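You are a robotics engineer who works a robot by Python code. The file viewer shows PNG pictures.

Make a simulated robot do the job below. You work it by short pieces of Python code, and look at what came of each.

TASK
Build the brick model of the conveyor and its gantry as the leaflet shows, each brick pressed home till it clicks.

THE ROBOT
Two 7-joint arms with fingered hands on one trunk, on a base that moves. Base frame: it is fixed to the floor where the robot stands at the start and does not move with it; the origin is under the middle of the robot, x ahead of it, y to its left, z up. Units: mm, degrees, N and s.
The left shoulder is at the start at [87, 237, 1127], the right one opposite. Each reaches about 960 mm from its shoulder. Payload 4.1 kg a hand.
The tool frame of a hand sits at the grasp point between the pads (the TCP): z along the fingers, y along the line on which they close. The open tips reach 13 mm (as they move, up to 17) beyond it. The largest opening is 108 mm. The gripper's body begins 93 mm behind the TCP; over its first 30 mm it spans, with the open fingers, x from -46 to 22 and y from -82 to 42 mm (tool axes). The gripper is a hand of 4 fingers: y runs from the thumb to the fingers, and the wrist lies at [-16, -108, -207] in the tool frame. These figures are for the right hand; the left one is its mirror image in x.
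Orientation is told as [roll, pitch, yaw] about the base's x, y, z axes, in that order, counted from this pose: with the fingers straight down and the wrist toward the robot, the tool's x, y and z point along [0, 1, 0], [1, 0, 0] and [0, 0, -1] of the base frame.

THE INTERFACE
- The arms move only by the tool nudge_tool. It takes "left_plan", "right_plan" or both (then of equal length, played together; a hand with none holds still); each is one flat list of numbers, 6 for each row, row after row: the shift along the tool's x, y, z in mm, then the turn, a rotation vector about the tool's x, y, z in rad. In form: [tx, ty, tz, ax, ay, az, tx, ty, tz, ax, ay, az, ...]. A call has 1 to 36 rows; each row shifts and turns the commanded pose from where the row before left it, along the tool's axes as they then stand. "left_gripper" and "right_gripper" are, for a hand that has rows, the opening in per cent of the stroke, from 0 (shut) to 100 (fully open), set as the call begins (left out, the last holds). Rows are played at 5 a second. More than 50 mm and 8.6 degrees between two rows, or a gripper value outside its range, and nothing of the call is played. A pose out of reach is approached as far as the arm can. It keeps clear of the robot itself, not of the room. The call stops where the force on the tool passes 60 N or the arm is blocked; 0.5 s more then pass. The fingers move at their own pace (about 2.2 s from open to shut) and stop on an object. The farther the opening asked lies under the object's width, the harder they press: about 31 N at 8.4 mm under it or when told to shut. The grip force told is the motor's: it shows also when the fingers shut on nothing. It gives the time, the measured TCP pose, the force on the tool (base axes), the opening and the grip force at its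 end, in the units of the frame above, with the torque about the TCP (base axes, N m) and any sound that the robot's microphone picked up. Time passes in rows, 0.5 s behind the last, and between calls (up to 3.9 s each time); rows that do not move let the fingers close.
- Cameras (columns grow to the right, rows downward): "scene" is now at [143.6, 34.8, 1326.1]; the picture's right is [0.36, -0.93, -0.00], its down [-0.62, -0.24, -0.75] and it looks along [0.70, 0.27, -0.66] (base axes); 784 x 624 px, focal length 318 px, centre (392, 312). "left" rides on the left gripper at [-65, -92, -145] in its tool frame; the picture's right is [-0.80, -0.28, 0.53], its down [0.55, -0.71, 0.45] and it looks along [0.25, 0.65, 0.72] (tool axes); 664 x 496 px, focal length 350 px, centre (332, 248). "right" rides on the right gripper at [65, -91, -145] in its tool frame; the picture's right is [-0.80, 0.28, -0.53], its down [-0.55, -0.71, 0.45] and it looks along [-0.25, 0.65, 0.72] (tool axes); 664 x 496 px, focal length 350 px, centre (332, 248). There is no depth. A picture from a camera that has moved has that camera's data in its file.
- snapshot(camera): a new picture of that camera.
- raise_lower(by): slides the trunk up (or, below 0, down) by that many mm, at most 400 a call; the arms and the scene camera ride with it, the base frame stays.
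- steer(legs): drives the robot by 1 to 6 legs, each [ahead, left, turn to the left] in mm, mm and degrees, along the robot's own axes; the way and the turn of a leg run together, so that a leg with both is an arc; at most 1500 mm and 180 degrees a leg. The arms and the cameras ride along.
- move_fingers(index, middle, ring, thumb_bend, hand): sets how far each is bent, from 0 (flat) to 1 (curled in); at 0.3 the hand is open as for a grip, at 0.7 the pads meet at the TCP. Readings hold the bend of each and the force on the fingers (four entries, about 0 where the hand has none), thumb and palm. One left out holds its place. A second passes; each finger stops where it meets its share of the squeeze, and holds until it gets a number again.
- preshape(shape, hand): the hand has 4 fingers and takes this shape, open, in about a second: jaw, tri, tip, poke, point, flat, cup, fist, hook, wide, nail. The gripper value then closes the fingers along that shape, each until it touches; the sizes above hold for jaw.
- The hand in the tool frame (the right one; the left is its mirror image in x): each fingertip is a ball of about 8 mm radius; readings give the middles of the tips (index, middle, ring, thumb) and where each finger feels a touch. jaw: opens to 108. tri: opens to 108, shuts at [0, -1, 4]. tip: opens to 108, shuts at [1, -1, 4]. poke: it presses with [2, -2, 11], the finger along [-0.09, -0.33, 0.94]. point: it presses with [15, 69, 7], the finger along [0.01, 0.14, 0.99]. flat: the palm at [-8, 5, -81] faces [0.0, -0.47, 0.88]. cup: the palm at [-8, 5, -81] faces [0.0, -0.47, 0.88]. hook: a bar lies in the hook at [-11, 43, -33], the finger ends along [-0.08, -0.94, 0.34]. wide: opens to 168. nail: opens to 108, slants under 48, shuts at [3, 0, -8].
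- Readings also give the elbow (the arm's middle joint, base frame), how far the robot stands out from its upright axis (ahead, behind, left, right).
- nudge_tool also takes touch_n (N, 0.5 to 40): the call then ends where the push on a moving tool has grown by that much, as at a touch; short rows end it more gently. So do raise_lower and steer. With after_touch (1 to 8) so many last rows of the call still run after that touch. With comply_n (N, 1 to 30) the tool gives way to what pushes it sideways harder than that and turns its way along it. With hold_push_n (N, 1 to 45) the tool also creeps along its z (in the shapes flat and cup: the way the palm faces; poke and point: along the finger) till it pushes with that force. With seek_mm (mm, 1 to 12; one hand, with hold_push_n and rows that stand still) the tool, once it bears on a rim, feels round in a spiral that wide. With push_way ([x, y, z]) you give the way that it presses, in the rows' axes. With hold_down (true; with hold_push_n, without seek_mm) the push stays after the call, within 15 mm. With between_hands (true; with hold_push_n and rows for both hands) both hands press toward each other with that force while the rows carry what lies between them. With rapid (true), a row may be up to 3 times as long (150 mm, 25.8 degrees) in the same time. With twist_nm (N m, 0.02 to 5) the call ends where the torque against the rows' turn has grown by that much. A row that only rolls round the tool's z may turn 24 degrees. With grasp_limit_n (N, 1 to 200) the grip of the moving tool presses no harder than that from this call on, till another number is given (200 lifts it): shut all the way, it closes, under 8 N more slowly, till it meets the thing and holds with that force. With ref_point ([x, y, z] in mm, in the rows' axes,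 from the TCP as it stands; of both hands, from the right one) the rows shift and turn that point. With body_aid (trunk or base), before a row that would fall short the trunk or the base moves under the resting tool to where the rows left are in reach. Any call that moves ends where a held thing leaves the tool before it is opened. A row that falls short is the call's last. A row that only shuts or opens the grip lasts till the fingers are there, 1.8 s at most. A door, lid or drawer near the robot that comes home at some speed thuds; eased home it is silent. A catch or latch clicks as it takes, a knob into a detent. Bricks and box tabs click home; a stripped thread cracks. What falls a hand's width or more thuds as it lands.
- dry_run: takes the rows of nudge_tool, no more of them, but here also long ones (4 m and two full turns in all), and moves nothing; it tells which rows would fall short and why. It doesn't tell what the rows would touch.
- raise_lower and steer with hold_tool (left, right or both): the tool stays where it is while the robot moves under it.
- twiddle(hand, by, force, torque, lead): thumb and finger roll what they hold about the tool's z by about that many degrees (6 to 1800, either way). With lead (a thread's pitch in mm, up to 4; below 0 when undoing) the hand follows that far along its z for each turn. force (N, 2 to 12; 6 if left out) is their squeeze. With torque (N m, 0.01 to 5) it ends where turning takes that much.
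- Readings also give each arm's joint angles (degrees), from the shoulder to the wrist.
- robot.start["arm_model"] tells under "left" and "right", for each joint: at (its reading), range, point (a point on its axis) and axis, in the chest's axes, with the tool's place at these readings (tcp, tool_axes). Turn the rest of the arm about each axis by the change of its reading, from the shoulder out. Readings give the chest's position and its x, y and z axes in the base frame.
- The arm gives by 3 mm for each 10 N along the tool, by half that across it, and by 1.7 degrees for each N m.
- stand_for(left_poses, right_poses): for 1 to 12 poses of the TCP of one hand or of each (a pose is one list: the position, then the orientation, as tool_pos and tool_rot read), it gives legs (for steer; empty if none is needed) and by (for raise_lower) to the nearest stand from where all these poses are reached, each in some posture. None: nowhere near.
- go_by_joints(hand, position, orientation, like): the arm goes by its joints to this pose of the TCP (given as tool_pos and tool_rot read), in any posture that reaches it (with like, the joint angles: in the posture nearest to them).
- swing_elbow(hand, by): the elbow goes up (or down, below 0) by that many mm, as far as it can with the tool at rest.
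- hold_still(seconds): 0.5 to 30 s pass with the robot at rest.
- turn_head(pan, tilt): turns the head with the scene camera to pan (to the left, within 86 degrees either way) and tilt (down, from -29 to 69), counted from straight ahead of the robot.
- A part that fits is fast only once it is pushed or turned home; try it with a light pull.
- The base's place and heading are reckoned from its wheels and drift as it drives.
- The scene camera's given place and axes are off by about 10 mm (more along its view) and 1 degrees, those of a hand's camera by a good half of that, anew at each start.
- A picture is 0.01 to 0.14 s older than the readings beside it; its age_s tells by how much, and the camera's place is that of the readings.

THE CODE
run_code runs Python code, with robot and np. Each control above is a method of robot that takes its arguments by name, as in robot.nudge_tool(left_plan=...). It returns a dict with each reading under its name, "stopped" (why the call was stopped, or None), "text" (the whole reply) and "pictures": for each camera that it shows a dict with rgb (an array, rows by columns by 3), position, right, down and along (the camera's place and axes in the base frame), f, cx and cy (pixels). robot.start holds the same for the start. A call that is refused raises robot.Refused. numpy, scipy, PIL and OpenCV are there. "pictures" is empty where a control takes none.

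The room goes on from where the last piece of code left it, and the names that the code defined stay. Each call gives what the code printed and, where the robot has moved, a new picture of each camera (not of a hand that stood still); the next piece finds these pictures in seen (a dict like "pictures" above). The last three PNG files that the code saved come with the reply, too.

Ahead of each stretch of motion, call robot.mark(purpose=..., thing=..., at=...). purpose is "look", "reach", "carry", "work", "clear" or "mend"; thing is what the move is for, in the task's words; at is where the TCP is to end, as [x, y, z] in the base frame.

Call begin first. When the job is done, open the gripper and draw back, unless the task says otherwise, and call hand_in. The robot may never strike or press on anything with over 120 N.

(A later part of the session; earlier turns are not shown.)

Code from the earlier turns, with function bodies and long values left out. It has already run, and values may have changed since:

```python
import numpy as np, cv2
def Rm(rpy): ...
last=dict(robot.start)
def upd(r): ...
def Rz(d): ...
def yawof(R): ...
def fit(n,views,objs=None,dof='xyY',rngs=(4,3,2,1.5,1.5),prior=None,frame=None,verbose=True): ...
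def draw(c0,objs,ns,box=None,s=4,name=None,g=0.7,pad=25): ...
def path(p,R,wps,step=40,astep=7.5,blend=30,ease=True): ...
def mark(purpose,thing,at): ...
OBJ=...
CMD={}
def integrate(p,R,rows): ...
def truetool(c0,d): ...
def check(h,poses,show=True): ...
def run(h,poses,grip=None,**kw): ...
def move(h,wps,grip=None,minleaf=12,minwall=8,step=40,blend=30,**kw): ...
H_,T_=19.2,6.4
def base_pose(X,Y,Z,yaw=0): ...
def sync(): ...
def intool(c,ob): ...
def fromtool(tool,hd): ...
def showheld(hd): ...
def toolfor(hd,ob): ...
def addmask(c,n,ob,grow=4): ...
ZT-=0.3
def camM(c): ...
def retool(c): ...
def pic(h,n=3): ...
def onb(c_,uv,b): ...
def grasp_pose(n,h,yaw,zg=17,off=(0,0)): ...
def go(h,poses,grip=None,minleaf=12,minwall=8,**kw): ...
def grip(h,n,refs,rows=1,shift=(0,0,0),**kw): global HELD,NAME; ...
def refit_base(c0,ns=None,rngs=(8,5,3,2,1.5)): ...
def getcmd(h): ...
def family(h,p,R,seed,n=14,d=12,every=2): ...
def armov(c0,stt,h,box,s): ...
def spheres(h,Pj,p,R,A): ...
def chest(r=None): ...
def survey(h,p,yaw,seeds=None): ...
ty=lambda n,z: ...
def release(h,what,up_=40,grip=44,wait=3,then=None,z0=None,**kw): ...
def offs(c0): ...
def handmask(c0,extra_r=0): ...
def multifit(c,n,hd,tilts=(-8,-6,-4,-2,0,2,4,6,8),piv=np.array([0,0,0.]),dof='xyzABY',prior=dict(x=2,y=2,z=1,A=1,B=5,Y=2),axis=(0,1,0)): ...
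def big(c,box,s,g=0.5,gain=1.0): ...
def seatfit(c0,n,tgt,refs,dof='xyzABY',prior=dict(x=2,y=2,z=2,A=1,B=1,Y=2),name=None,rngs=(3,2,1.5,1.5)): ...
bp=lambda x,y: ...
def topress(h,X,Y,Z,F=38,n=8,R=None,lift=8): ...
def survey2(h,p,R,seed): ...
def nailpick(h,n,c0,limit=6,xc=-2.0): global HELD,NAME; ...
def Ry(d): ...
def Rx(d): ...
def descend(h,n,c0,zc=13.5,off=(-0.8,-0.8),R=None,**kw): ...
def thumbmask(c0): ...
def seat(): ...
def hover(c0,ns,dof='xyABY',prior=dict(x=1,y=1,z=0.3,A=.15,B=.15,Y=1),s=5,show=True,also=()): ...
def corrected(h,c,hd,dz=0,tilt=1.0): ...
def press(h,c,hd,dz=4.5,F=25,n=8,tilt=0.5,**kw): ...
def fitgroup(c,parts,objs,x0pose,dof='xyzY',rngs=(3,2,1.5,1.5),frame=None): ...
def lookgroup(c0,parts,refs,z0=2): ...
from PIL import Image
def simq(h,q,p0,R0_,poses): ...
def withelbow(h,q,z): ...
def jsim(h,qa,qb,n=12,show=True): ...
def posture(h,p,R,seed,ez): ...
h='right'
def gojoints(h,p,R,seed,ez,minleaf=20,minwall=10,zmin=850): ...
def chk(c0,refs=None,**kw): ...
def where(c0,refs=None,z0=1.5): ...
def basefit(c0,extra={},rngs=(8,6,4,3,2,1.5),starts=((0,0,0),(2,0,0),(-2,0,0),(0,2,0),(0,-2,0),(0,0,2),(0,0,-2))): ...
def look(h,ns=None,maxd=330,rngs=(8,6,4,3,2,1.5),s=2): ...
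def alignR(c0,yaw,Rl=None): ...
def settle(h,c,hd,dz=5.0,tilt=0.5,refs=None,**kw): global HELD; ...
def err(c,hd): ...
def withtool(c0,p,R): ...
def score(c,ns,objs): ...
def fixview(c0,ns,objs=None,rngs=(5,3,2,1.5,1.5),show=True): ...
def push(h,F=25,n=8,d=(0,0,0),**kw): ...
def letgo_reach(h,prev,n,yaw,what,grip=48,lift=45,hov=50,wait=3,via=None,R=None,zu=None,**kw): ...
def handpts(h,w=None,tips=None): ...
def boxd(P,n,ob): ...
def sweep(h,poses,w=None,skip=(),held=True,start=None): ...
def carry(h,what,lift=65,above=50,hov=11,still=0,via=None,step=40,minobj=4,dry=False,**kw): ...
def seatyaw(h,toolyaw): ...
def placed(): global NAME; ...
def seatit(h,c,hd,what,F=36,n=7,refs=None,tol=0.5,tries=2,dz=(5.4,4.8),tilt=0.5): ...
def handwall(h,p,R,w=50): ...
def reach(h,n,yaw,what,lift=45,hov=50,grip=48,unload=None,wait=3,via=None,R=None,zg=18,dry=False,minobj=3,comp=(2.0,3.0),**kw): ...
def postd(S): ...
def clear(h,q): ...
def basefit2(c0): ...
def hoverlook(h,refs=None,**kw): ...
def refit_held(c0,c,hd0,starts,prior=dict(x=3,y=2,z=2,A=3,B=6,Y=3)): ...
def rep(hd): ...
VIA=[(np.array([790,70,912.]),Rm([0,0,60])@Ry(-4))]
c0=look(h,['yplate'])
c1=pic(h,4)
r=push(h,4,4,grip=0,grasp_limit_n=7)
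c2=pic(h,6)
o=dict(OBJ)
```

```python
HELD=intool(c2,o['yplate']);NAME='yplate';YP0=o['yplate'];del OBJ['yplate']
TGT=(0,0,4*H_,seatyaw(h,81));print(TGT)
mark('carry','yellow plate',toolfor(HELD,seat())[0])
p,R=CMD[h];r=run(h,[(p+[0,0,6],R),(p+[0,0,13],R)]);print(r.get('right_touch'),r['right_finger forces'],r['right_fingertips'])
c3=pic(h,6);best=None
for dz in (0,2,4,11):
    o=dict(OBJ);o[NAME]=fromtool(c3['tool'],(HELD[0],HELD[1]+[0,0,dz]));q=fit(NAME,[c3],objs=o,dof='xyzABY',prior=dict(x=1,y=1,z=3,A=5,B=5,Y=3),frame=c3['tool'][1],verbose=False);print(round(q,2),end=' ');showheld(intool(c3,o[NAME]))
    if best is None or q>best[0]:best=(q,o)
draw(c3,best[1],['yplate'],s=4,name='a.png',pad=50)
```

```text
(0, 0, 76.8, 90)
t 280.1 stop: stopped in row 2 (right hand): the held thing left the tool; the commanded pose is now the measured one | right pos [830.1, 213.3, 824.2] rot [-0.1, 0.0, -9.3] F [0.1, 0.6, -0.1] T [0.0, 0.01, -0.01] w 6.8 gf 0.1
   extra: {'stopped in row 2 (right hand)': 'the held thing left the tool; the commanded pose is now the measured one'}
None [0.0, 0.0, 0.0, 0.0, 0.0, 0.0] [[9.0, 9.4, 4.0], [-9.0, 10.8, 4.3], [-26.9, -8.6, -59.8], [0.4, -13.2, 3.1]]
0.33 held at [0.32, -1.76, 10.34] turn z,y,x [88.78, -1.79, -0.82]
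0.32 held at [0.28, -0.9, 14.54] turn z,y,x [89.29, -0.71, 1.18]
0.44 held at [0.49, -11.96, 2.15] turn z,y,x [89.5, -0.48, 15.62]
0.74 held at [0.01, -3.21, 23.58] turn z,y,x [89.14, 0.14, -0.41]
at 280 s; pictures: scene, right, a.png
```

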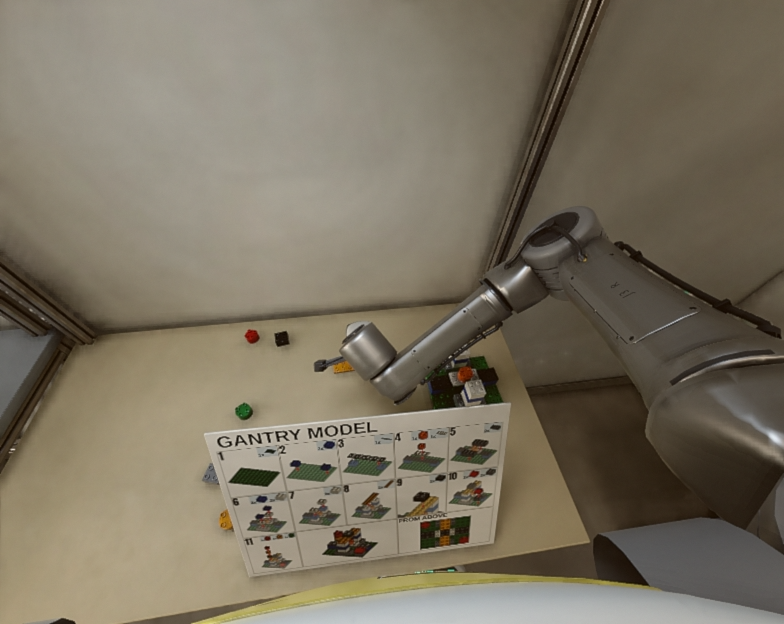

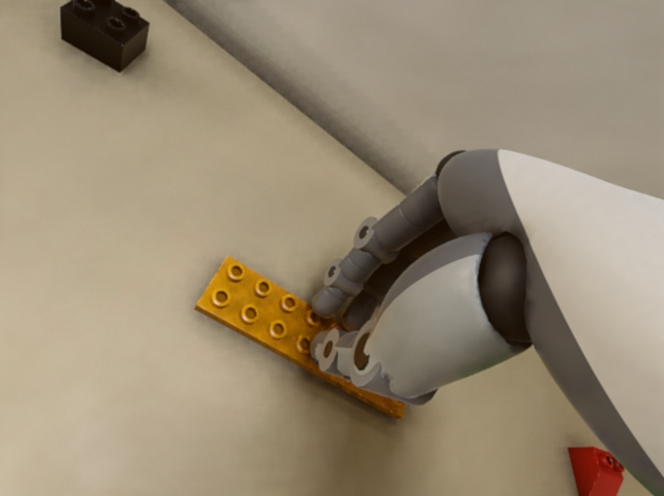

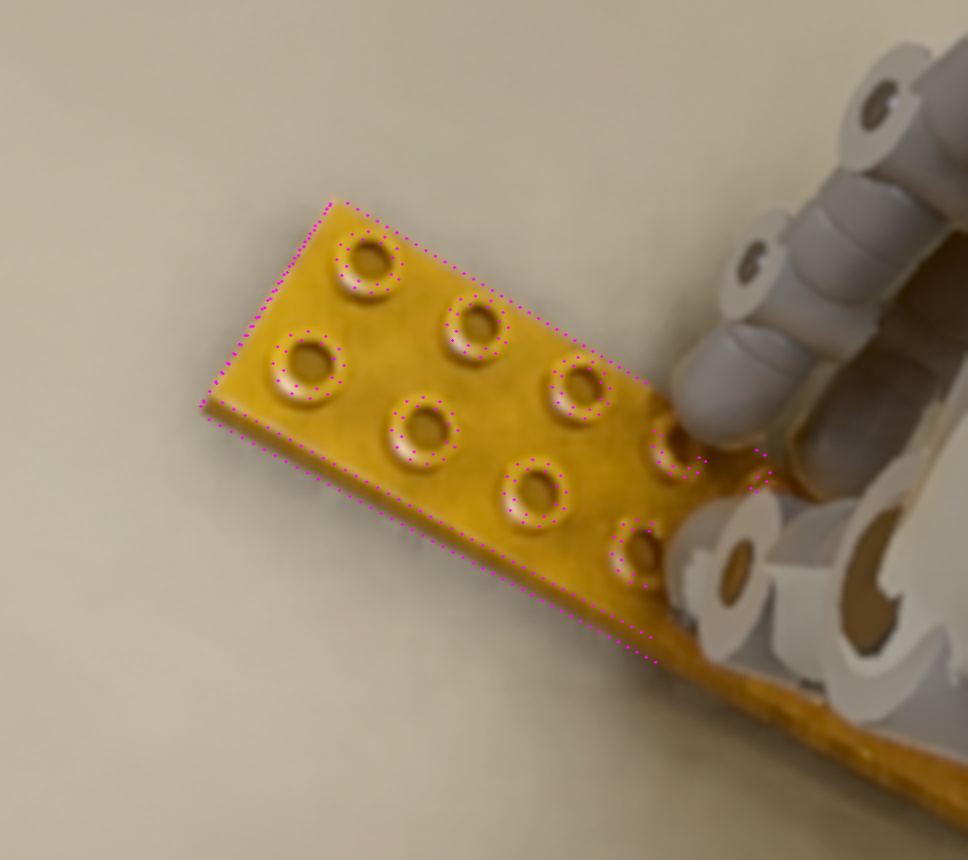

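```python
import linecache
OBJ['yplate']=best[1]['yplate'];R_,t_=OBJ['yplate'];OBJ['yplate']=(Rz(yawof(R_)),np.r_[t_[:2],ZT]);NAME=None;fit('yplate',[c3])
ks=sorted([k for k in linecache.cache if str(k).startswith('code')],key=lambda s:int(s[4:]))
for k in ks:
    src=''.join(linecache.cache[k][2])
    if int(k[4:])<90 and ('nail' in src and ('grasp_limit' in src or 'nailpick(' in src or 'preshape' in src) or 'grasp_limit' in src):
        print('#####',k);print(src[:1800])
```

```text
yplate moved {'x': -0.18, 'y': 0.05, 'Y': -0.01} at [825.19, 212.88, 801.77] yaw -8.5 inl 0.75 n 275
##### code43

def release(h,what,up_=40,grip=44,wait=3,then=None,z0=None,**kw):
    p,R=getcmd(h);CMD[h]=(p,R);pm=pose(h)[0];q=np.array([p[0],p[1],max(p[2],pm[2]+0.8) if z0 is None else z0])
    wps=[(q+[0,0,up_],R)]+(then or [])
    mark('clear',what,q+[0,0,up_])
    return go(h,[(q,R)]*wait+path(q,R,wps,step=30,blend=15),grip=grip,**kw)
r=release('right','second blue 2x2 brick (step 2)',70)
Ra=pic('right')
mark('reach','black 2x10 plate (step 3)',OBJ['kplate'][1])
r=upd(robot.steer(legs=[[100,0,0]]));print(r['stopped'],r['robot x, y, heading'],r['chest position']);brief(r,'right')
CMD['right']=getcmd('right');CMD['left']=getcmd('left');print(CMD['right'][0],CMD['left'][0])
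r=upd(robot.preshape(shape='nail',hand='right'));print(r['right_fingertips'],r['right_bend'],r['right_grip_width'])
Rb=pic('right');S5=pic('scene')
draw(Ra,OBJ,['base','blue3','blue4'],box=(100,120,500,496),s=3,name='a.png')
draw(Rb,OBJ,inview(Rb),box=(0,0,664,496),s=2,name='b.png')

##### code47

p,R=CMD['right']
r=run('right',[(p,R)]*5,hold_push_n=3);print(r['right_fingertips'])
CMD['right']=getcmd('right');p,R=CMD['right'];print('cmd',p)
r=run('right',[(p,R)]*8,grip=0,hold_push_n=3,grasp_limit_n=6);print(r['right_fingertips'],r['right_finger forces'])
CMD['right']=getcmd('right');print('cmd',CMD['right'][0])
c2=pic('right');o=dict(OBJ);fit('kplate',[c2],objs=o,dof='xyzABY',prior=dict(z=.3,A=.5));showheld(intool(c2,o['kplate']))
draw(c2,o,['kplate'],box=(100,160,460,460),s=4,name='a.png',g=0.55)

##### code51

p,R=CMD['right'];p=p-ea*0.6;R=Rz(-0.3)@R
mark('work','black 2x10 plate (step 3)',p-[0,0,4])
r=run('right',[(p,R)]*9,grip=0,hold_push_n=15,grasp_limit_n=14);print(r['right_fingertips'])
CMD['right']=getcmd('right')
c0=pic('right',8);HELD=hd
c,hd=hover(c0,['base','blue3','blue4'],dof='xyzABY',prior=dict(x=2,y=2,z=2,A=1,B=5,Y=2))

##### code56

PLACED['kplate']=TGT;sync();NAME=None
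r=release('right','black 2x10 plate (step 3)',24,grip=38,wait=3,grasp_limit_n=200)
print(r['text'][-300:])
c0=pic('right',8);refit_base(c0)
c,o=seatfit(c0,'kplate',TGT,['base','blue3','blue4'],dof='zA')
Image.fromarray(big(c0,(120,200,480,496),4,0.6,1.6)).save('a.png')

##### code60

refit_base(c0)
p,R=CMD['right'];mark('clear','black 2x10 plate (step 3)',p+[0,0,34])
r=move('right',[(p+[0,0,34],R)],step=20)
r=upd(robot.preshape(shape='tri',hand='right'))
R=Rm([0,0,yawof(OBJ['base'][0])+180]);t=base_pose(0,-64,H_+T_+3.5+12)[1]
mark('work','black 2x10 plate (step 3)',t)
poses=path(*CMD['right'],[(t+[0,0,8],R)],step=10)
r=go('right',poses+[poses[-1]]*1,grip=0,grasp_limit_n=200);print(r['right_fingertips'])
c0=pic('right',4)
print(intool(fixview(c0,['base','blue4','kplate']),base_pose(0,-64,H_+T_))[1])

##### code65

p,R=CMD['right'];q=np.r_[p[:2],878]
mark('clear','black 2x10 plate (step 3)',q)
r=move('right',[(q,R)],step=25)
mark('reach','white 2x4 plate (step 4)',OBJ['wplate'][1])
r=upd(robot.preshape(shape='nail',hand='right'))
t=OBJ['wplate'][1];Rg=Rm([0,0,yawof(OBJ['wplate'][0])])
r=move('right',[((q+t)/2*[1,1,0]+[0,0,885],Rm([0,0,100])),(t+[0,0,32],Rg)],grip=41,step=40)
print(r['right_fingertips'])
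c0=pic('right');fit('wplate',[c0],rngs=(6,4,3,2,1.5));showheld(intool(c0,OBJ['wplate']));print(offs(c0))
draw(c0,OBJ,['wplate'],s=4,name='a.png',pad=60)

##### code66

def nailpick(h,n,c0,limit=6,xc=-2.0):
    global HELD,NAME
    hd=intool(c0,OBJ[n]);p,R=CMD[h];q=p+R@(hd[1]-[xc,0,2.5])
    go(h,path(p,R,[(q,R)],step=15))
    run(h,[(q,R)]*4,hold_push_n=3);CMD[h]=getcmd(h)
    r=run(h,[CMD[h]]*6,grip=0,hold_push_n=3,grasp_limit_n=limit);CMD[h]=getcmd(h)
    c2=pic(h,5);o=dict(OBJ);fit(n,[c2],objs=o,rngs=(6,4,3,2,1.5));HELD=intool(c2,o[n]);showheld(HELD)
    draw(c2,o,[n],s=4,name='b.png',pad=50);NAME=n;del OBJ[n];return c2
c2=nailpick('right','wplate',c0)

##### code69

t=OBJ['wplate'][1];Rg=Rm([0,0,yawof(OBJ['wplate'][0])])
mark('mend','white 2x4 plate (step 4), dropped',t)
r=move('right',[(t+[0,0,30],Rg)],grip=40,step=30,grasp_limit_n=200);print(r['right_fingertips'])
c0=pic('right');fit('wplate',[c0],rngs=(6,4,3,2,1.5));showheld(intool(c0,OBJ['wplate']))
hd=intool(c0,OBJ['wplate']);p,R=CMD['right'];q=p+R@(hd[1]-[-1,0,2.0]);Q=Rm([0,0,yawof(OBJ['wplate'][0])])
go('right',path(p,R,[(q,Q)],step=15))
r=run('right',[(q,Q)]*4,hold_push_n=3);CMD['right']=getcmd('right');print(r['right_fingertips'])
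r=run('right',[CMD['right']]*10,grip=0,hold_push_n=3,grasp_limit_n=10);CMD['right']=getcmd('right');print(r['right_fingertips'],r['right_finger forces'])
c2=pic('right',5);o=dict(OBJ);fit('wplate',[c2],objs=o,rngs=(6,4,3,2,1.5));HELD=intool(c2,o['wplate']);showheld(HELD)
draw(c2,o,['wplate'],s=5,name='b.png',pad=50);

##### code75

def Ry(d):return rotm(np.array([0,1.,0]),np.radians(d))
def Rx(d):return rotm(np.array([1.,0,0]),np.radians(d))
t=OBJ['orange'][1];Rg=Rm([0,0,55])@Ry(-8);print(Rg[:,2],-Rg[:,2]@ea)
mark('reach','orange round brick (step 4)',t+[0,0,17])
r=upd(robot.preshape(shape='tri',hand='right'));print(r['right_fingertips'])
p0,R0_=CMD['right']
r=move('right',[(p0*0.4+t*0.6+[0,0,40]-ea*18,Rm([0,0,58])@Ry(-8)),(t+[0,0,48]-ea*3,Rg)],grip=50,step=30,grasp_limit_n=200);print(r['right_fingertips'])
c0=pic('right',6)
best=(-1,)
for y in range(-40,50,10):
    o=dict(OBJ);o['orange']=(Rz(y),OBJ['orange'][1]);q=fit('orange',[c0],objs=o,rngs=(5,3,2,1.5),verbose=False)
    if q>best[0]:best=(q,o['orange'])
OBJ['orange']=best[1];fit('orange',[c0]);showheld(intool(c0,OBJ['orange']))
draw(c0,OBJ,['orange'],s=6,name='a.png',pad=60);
at 280 s; pictures: none, as the robot has not moved
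```

```python
CMD[h]=getcmd(h);p,R=CMD[h];t=OBJ['yplate'][1]
mark('mend','yellow plate',t+[0,0,3])
Rg=Rm([0,0,yawof(OBJ['yplate'][0])])
r=go(h,path(p,R,[(t+[0,0,36]+Rg@np.array([1.0,0.5,0]),Rg)],step=15),grip=30,grasp_limit_n=200)
r=upd(robot.preshape(shape='nail',hand='right'));print(r['right_fingertips'],r['right_grip_width'])
p,R=CMD[h]
r=go(h,[(p,R)]*2+path(p,R,[(p-[0,0,19],R)],step=6,ease=False),grip=40);print(r['right_fingertips'],r['right_bend'])
c0=pic(h,6);fit('yplate',[c0]);showheld(intool(c0,OBJ['yplate']));print(offs(c0))
draw(c0,OBJ,['yplate'],s=4,name='a.png',pad=60)
```

```text
rows 2 ik True leaf 51 (row 1, part 11) wall 128 end elbow [ 680.  -79. 1213.] q [  72.   28. -114.  109.   20.  -72.  124.] | short: None
t 281.1 stop: None | right pos [826.9, 214.5, 837.5] rot [-0.1, -0.1, -8.5] F [0.5, -0.2, -0.9] T [-0.01, -0.02, 0.02] w 29.0 gf 0.2
   real clear [ 49.  11. 132.] elbow [679.4, -83.0, 1211.2] q [72.0, 27.8, -113.5, 109.6, 19.9, -72.7, 124.0]
[[0.9, 60.5, 3.4], [-10.2, -3.8, -46.5], [-26.9, -8.6, -59.8], [-6.8, -61.5, 2.8]] 103.9
rows 6 ik True leaf 51 (row 0, part 11) wall 130 end elbow [ 676.  -76. 1199.] q [  70.   27. -114.  107.   19.  -71.  124.] | short: None
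t 285.1 stop: None | right pos [826.4, 213.3, 819.1] rot [-0.1, 0.0, -8.5] F [-0.2, 0.2, 0.4] T [-0.01, 0.02, 0.02] w 43.0 gf 0.1
   real clear [ 53.  10. 133.] elbow [675.4, -78.8, 1195.7] q [70.0, 26.9, -113.9, 107.1, 18.3, -71.8, 123.9]
[[1.2, 29.2, -7.5], [-10.0, -4.9, -51.4], [-26.9, -8.6, -59.8], [-1.4, -30.0, -9.3]] [0.61, 0.93, 0.95, 0.29]
yplate moved {'x': -0.9, 'y': 0.61, 'Y': 0.01} at [824.29, 213.49, 801.77] yaw -8.5 inl 0.72 n 349
held at [-1.17, -0.07, 16.47] turn z,y,x [89.98, 0.1, -0.05]
[ 0.4 -0.2  0.1]
at 285 s; pictures: scene, right, a.png
```

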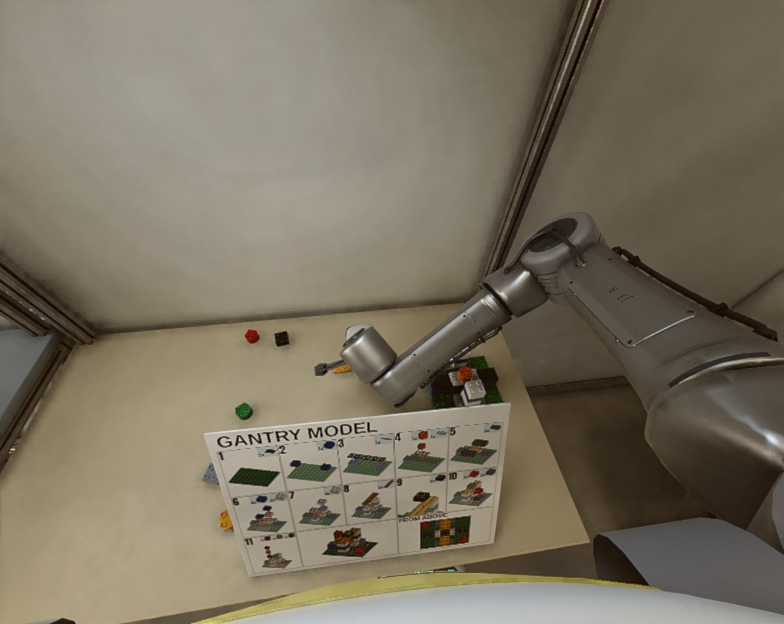

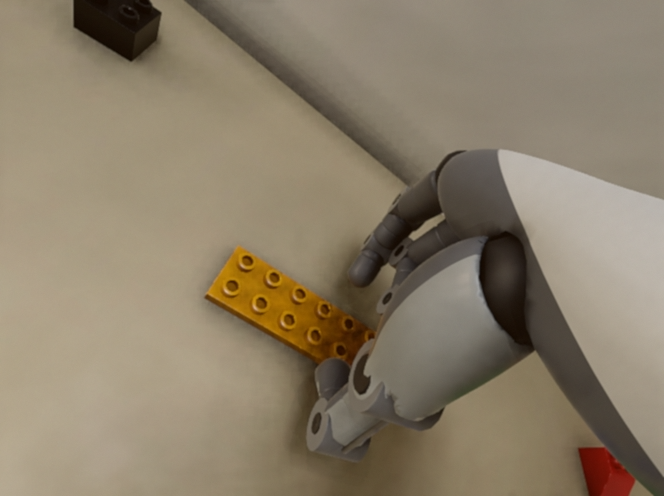

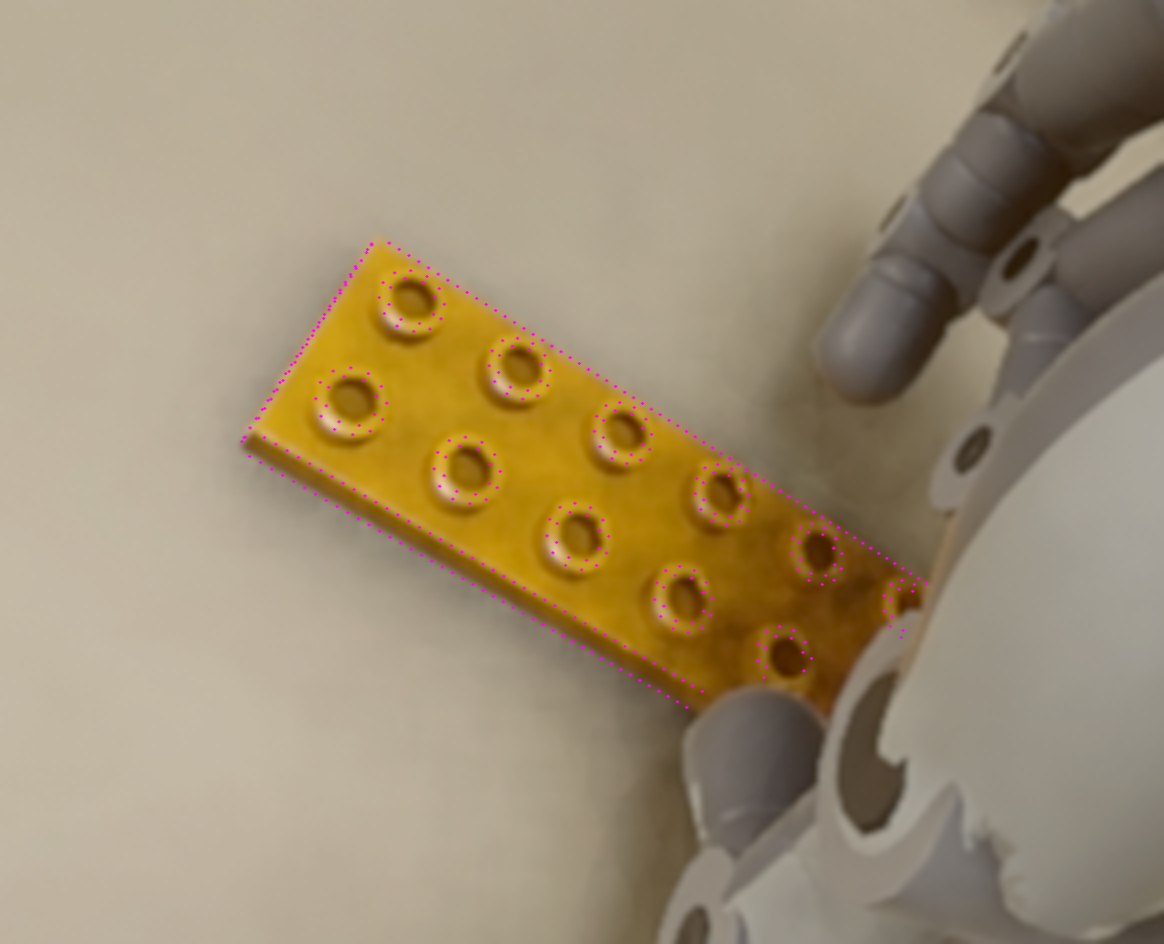

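```python
hd=intool(c0,OBJ['yplate']);p,R=CMD[h];q=p+R@(hd[1]-[0.2,-0.3,2.5])
go(h,path(p,R,[(q,R)],step=15))
r=push(h,3.5,4);print(r.get('right_touch'),r['right_finger forces'],r['right_fingertips'])
r=push(h,3.5,5,grip=0,grasp_limit_n=4.5);print(r.get('right_touch'),r['right_finger forces'],r['right_fingertips'])
def platefit(c,hd0,dzs=(0,),prior=dict(x=1,y=1,z=2,A=5,B=5,Y=3),name='a.png'):
    best=None
    for dz in dzs:
        o=dict(OBJ);o['yplate']=fromtool(c['tool'],(hd0[0],hd0[1]+[0,0,dz]));q=fit('yplate',[c],objs=o,dof='xyzABY',prior=prior,frame=c['tool'][1],verbose=False);print(round(q,2),end=' ');showheld(intool(c,o['yplate']))
        if best is None or q>best[0]:best=(q,o)
    draw(c,best[1],['yplate'],s=4,name=name,pad=50);return intool(c,best[1]['yplate'])
c2=pic(h,6);hdA=platefit(c2,intool(c2,OBJ['yplate']),prior=dict(x=3,y=3,z=.5,A=2,B=2,Y=3))
```

```text
rows 2 ik True leaf 57 (row 0, part 10) wall 129 end elbow [ 672.  -75. 1188.] q [  69.   26. -114.  104.   17.  -70.  124.] | short: None
t 285.7 stop: None | right pos [824.9, 211.1, 804.6] rot [-0.2, 0.0, -8.5] F [0.3, -0.1, 0.3] T [-0.02, -0.02, -0.01] w 43.0 gf 0.1
   real clear [ 58.  10. 132.] elbow [673.6, -78.5, 1192.2] q [69.3, 26.4, -115.0, 105.6, 17.3, -70.7, 124.7]
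t 286.9 stop: None | right pos [825.0, 210.8, 801.5] rot [-0.1, -0.1, -8.5] F [-0.1, -0.8, 2.7] T [0.0, -0.02, -0.02] w 43.1 gf 0.0
   extra: {'left_mean force': [0.11, 0.32, -0.07], 'right_mean force': [0.24, -0.12, 0.73], 'right_touch': [[4.1, 26.9, 1.0], None, None, [3.9, -27.3, 1.3]]}
HEARD None cmd moved [-1.3 -0.7 -5.8]
[[4.1, 26.9, 1.0], None, None, [3.9, -27.3, 1.3]] [1.5, 0.0, 0.1, 0.1, 0.7, 0.0] [[1.2, 29.2, -7.5], [-10.0, -4.9, -51.4], [-26.9, -8.6, -59.8], [-1.4, -30.0, -9.3]]
t 288.8 stop: None | right pos [825.1, 211.0, 801.3] rot [-0.1, -0.1, -8.5] F [1.0, 0.0, 3.9] T [0.03, -0.04, 0.01] w 26.8 gf 4.4
   extra: {'left_mean force': [0.35, 0.03, -0.17], 'right_mean force': [0.78, -0.05, 3.34], 'right_touch': [[1.8, 16.3, -4.1], None, None, [1.1, -15.0, -4.3]]}
HEARD None cmd moved [0.1 0.2 0. ]
[[1.8, 16.3, -4.1], None, None, [1.1, -15.0, -4.3]] [4.8, 0.0, 0.0, 0.1, 4.0, 0.1] [[0.8, 20.5, -7.8], [-11.1, -5.0, -58.9], [-27.1, -7.2, -67.5], [0.0, -22.1, -8.0]]
0.7 held at [1.41, 0.73, -1.02] turn z,y,x [89.95, 0.22, -0.12]
at 289 s; pictures: scene, right, a.png
```

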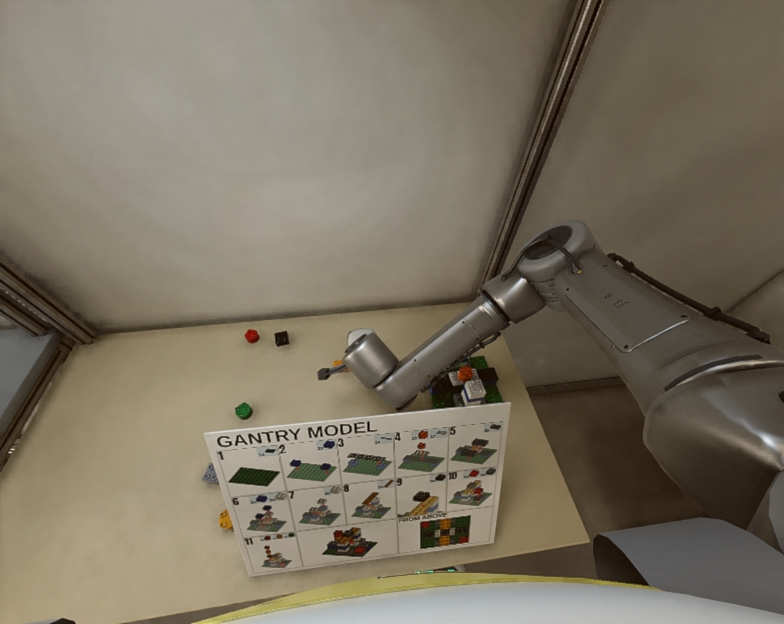

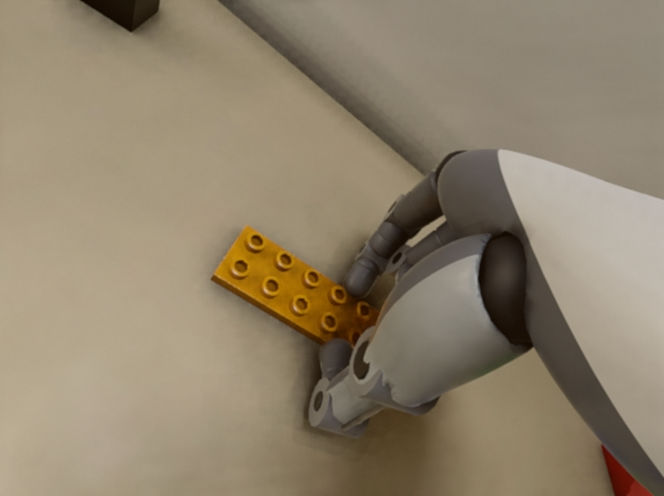

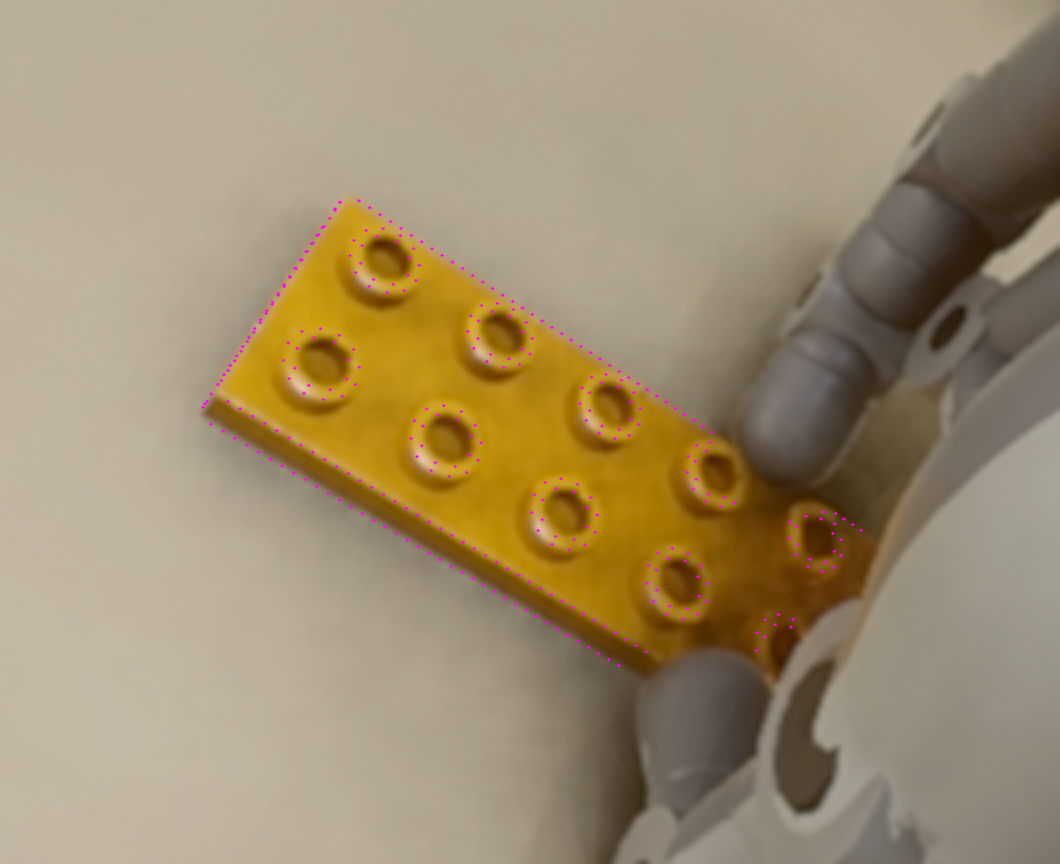

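```python
HELD=hdA;NAME='yplate';YP0=OBJ.pop('yplate')
TGT=(0,0,4*H_,seatyaw(h,81));print(TGT)
mark('carry','yellow plate',toolfor(HELD,seat())[0])
p,R=CMD[h];r=run(h,[(p+[0,0,6],R),(p+[0,0,14],R)]);print(r.get('right_touch'),r['right_finger forces'],r['right_fingertips'])
c3=pic(h,6);hdB=platefit(c3,hdA,dzs=(0,2,4,12),prior=dict(x=.3,y=.3,z=3,A=8,B=8,Y=3))
Image.fromarray(np.hstack([big(c2,(195,210,395,400),4,0.7),big(c3,(195,210,395,400),4,0.7)])).save('b.png')
```

```text
(0, 0, 76.8, 90)
t 289.7 stop: None | right pos [823.6, 210.8, 812.6] rot [-0.1, 0.0, -8.5] F [-0.5, 0.5, -0.5] T [-0.01, 0.0, -0.01] w 25.4 gf 3.8
   extra: {'right_touch': [[-3.5, 18.4, -0.9], None, None, [-5.3, -15.3, -1.1]]}
[[-3.5, 18.4, -0.9], None, None, [-5.3, -15.3, -1.1]] [2.9, 0.0, 0.0, 0.1, 2.4, 0.0] [[1.8, 20.7, -8.0], [-10.0, -2.7, -60.6], [-27.0, -6.5, -67.9], [-0.4, -19.9, -9.7]]
0.31 held at [1.28, 0.51, 0.29] turn z,y,x [90.04, -0.47, 4.34]
0.37 held at [1.18, 0.84, 1.72] turn z,y,x [89.38, -2.05, -2.87]
0.66 held at [0.89, 0.66, 2.02] turn z,y,x [89.89, -6.66, 1.53]
0.42 held at [1.19, 0.71, 9.44] turn z,y,x [90.29, -0.23, 0.8]
at 290 s; pictures: scene, right, a.png, b.png
```

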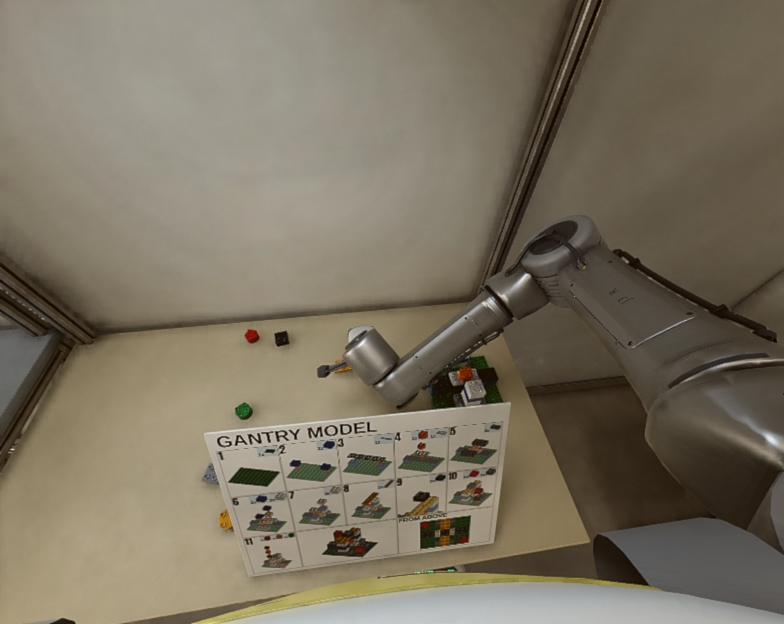

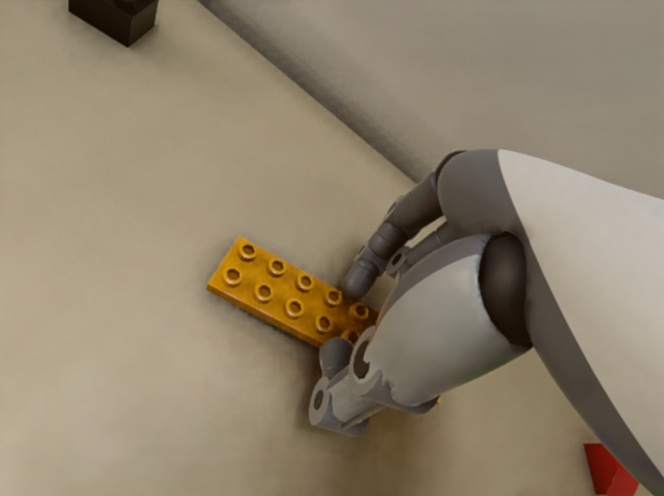

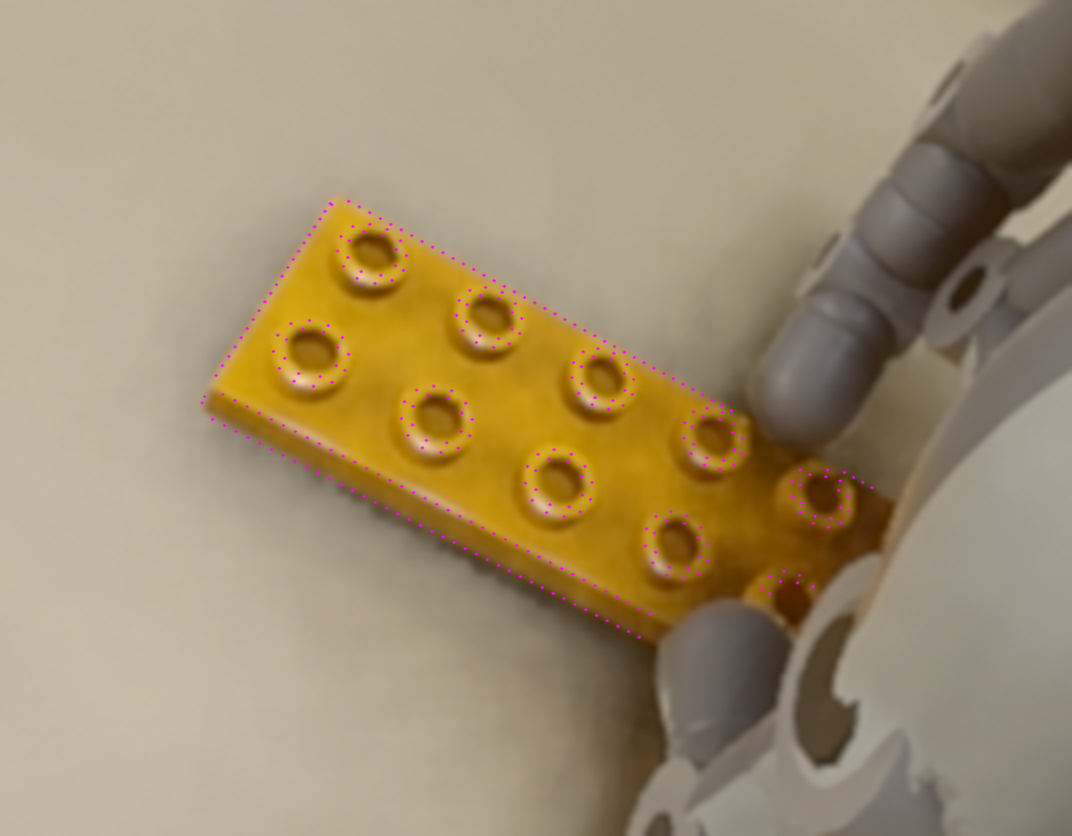

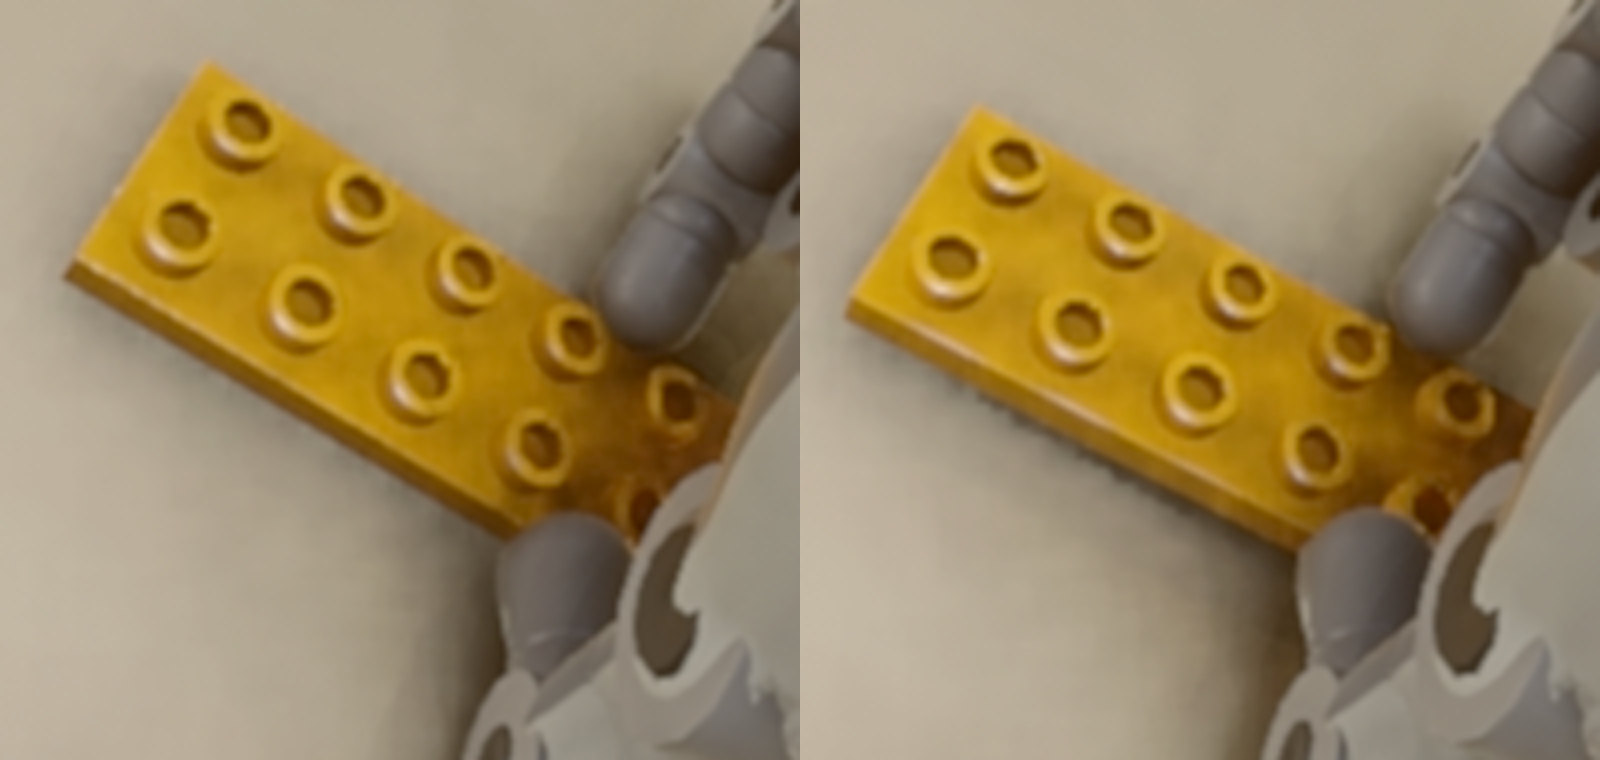

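```python
p,R=CMD[h];mark('mend','yellow plate',p-[0,0,11])
r=run(h,[(p-[0,0,5],R),(p-[0,0,9.0],R)])
c4=pic(h,4);hdC=platefit(c4,(hdA[0],hdB[1]),dzs=(0,),prior=dict(x=1,y=1,z=2,A=4,B=4,Y=3))
print(r.get('right_touch'))
p,R=CMD[h];q=p+R@np.array([hdC[1][0]+5.8,0,0])
r=run(h,[(p,R),(q,R),(q,R)],grip=38);print(r['right_fingertips'])
OBJ['yplate']=YP0;NAME=None
c0=pic(h,6);fit('yplate',[c0],rngs=(6,4,3,2,1.5));showheld(intool(c0,OBJ['yplate']))
draw(c0,OBJ,['yplate'],s=4,name='a.png',pad=60)
```

```text
t 290.3 stop: None | right pos [824.3, 212.2, 804.1] rot [-0.1, 0.0, -8.5] F [0.2, -0.2, -0.5] T [0.06, 0.0, 0.01] w 25.4 gf 4.8
   extra: {'right_touch': [[-2.4, 17.6, -0.2], None, None, [-3.3, -15.5, -2.1]]}
0.7 held at [1.48, 0.67, 1.44] turn z,y,x [89.85, -0.44, 1.35]
[[-2.4, 17.6, -0.2], None, None, [-3.3, -15.5, -2.1]]
t 292.0 stop: None | right pos [825.8, 218.2, 801.8] rot [-0.2, 0.0, -8.5] F [-0.5, 0.5, -0.6] T [-0.02, 0.01, 0.02] w 41.4 gf 0.2
[[1.2, 28.1, -8.3], [-10.0, -3.9, -51.1], [-27.2, -8.5, -59.9], [-0.6, -29.0, -9.9]]
yplate moved {'x': 0.97, 'y': -0.3, 'Y': 0.59} at [825.26, 213.19, 801.77] yaw -7.9 inl 0.63 n 309
held at [-6.96, -0.21, 1.3] turn z,y,x [89.43, 0.24, 0.04]
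at 292 s; pictures: scene, right, a.png
```

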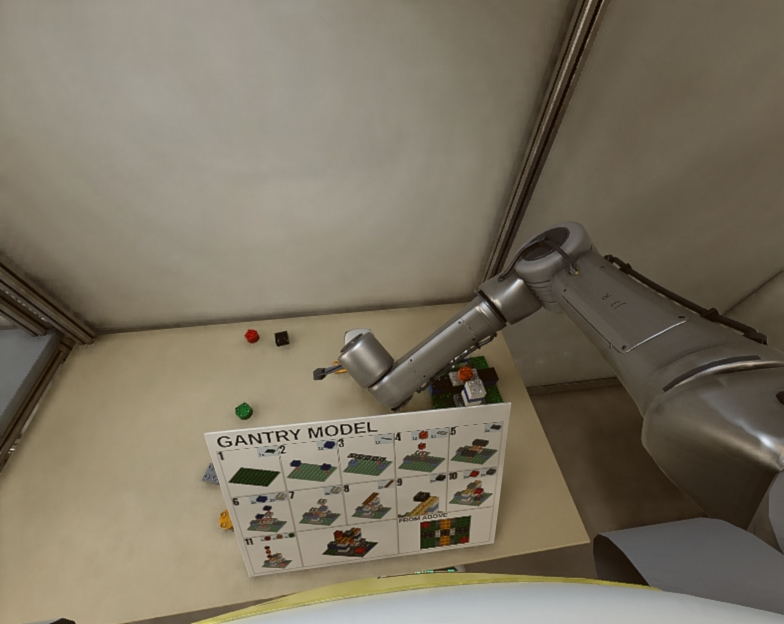

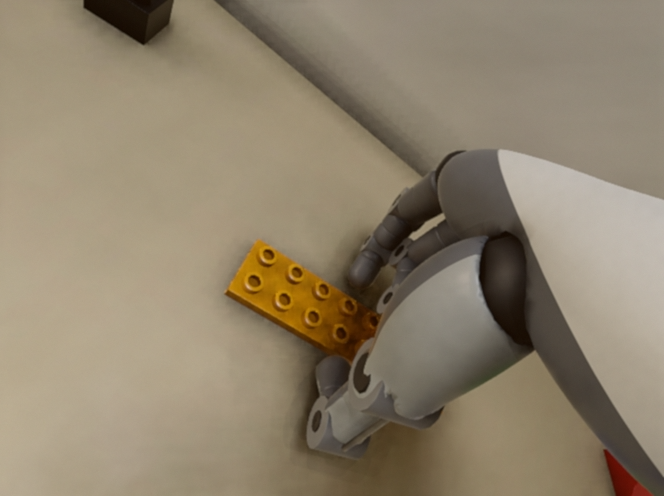

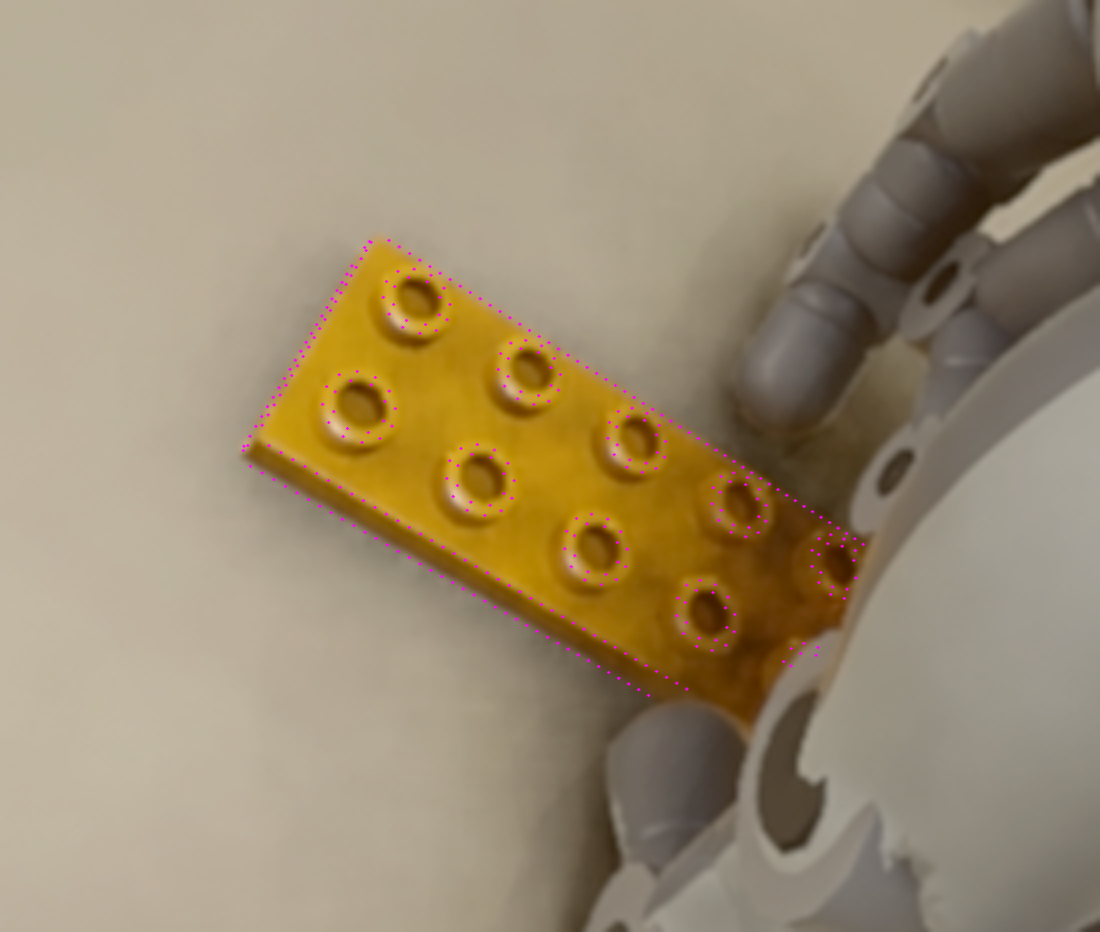

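```python
p,R=CMD[h]
r=push(h,3.5,3,d=R@np.array([-1.3,0,0]));print(r.get('right_touch'))
r=push(h,3.5,4,grip=0,grasp_limit_n=5);print(r.get('right_touch'),r['right_finger forces'],r['right_fingertips'])
c2=pic(h,6);hdA=platefit(c2,intool(c2,OBJ['yplate']),prior=dict(x=3,y=3,z=.5,A=2,B=2,Y=3))
HELD=hdA;NAME='yplate';YP0=OBJ.pop('yplate')
mark('carry','yellow plate',toolfor(HELD,seat())[0])
p,R=CMD[h];r=run(h,[(p+[0,0,7],R),(p+[0,0,15],R),(p+[0,0,21],R)]);print(r.get('right_touch'),r['right_finger forces'],r['right_fingertips'])
c3=pic(h,6)
def platefit2(c,hd0,starts,prior=dict(x=.5,y=.5,z=3,A=8,B=8,Y=3),name='a.png'):
    res=[]
    for dz,b in starts:
        Q=Ry(b);piv=np.array([-4,0,-1.]);o=dict(OBJ);o['yplate']=fromtool(c['tool'],(Q@hd0[0],piv+Q@(hd0[1]+[0,0,dz]-piv)));q=fit('yplate',[c],objs=o,dof='xyzABY',prior=prior,frame=c['tool'][1],verbose=False);res.append((q or 0,o))
    res.sort(key=lambda x:-x[0])
    for q,o in res[:3]:print(round(q,2),end=' ');showheld(intool(c,o['yplate']))
    draw(c,res[0][1],['yplate'],s=4,name=name,pad=50);return intool(c,res[0][1]['yplate'])
hdB=platefit2(c3,hdA,[(dz,b) for dz in(1,3) for b in(-12,-8,-4,0,4,8,12)]+[(18,0)])
```

```text
t 292.8 stop: None | right pos [826.2, 217.2, 801.5] rot [-0.1, -0.1, -8.5] F [-0.2, -0.2, 2.9] T [0.05, -0.03, -0.04] w 41.8 gf 0.0
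   extra: {'left_mean force': [-0.1, -0.1, 0.16], 'right_mean force': [0.3, -0.16, 0.96], 'right_touch': [[3.8, 25.6, 1.5], None, None, [3.1, -26.5, 1.7]]}
HEARD None cmd moved [ 0.  -1.2 -5. ]
[[3.8, 25.6, 1.5], None, None, [3.1, -26.5, 1.7]]
t 294.1 stop: None | right pos [826.1, 217.5, 801.5] rot [-0.1, -0.2, -8.6] F [0.4, -0.7, 3.5] T [0.02, -0.06, 0.0] w 28.0 gf 5.4
   extra: {'left_mean force': [-0.2, 0.28, 0.07], 'right_mean force': [0.98, -0.31, 3.76], 'right_touch': [[3.2, 17.3, -5.0], None, None, [-1.1, -15.3, -5.3]]}
HEARD None cmd moved [-0.1  0.1  0. ]
[[3.2, 17.3, -5.0], None, None, [-1.1, -15.3, -5.3]] [5.7, 0.0, 0.0, 0.0, 3.5, 0.0] [[2.4, 21.0, -8.6], [-8.7, -3.6, -55.2], [-26.5, -6.8, -63.4], [0.4, -21.1, -8.8]]
0.63 held at [-5.42, 1.0, -1.02] turn z,y,x [90.21, -0.18, -0.25]
t 295.1 stop: None | right pos [825.3, 217.2, 820.6] rot [-0.1, 0.0, -8.5] F [-0.6, -0.1, -0.6] T [0.02, 0.0, 0.05] w 26.2 gf 5.4
   extra: {'right_touch': [[-3.1, 17.3, -1.4], None, None, [-4.7, -13.6, -1.3]]}
[[-3.1, 17.3, -1.4], None, None, [-4.7, -13.6, -1.3]] [4.3, 0.1, 0.0, 0.0, 3.7, 0.1] [[0.8, 21.7, -8.8], [-8.8, -3.5, -61.5], [-27.2, -5.9, -69.3], [0.4, -20.1, -8.7]]
0.68 held at [-5.77, 1.39, 1.26] turn z,y,x [90.52, -6.16, 2.67]
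0.68 held at [-5.78, 1.41, 1.29] turn z,y,x [90.53, -6.18, 2.65]
0.68 held at [-5.78, 1.42, 1.3] turn z,y,x [90.54, -6.2, 2.64]
at 295 s; pictures: scene, right, a.png
```

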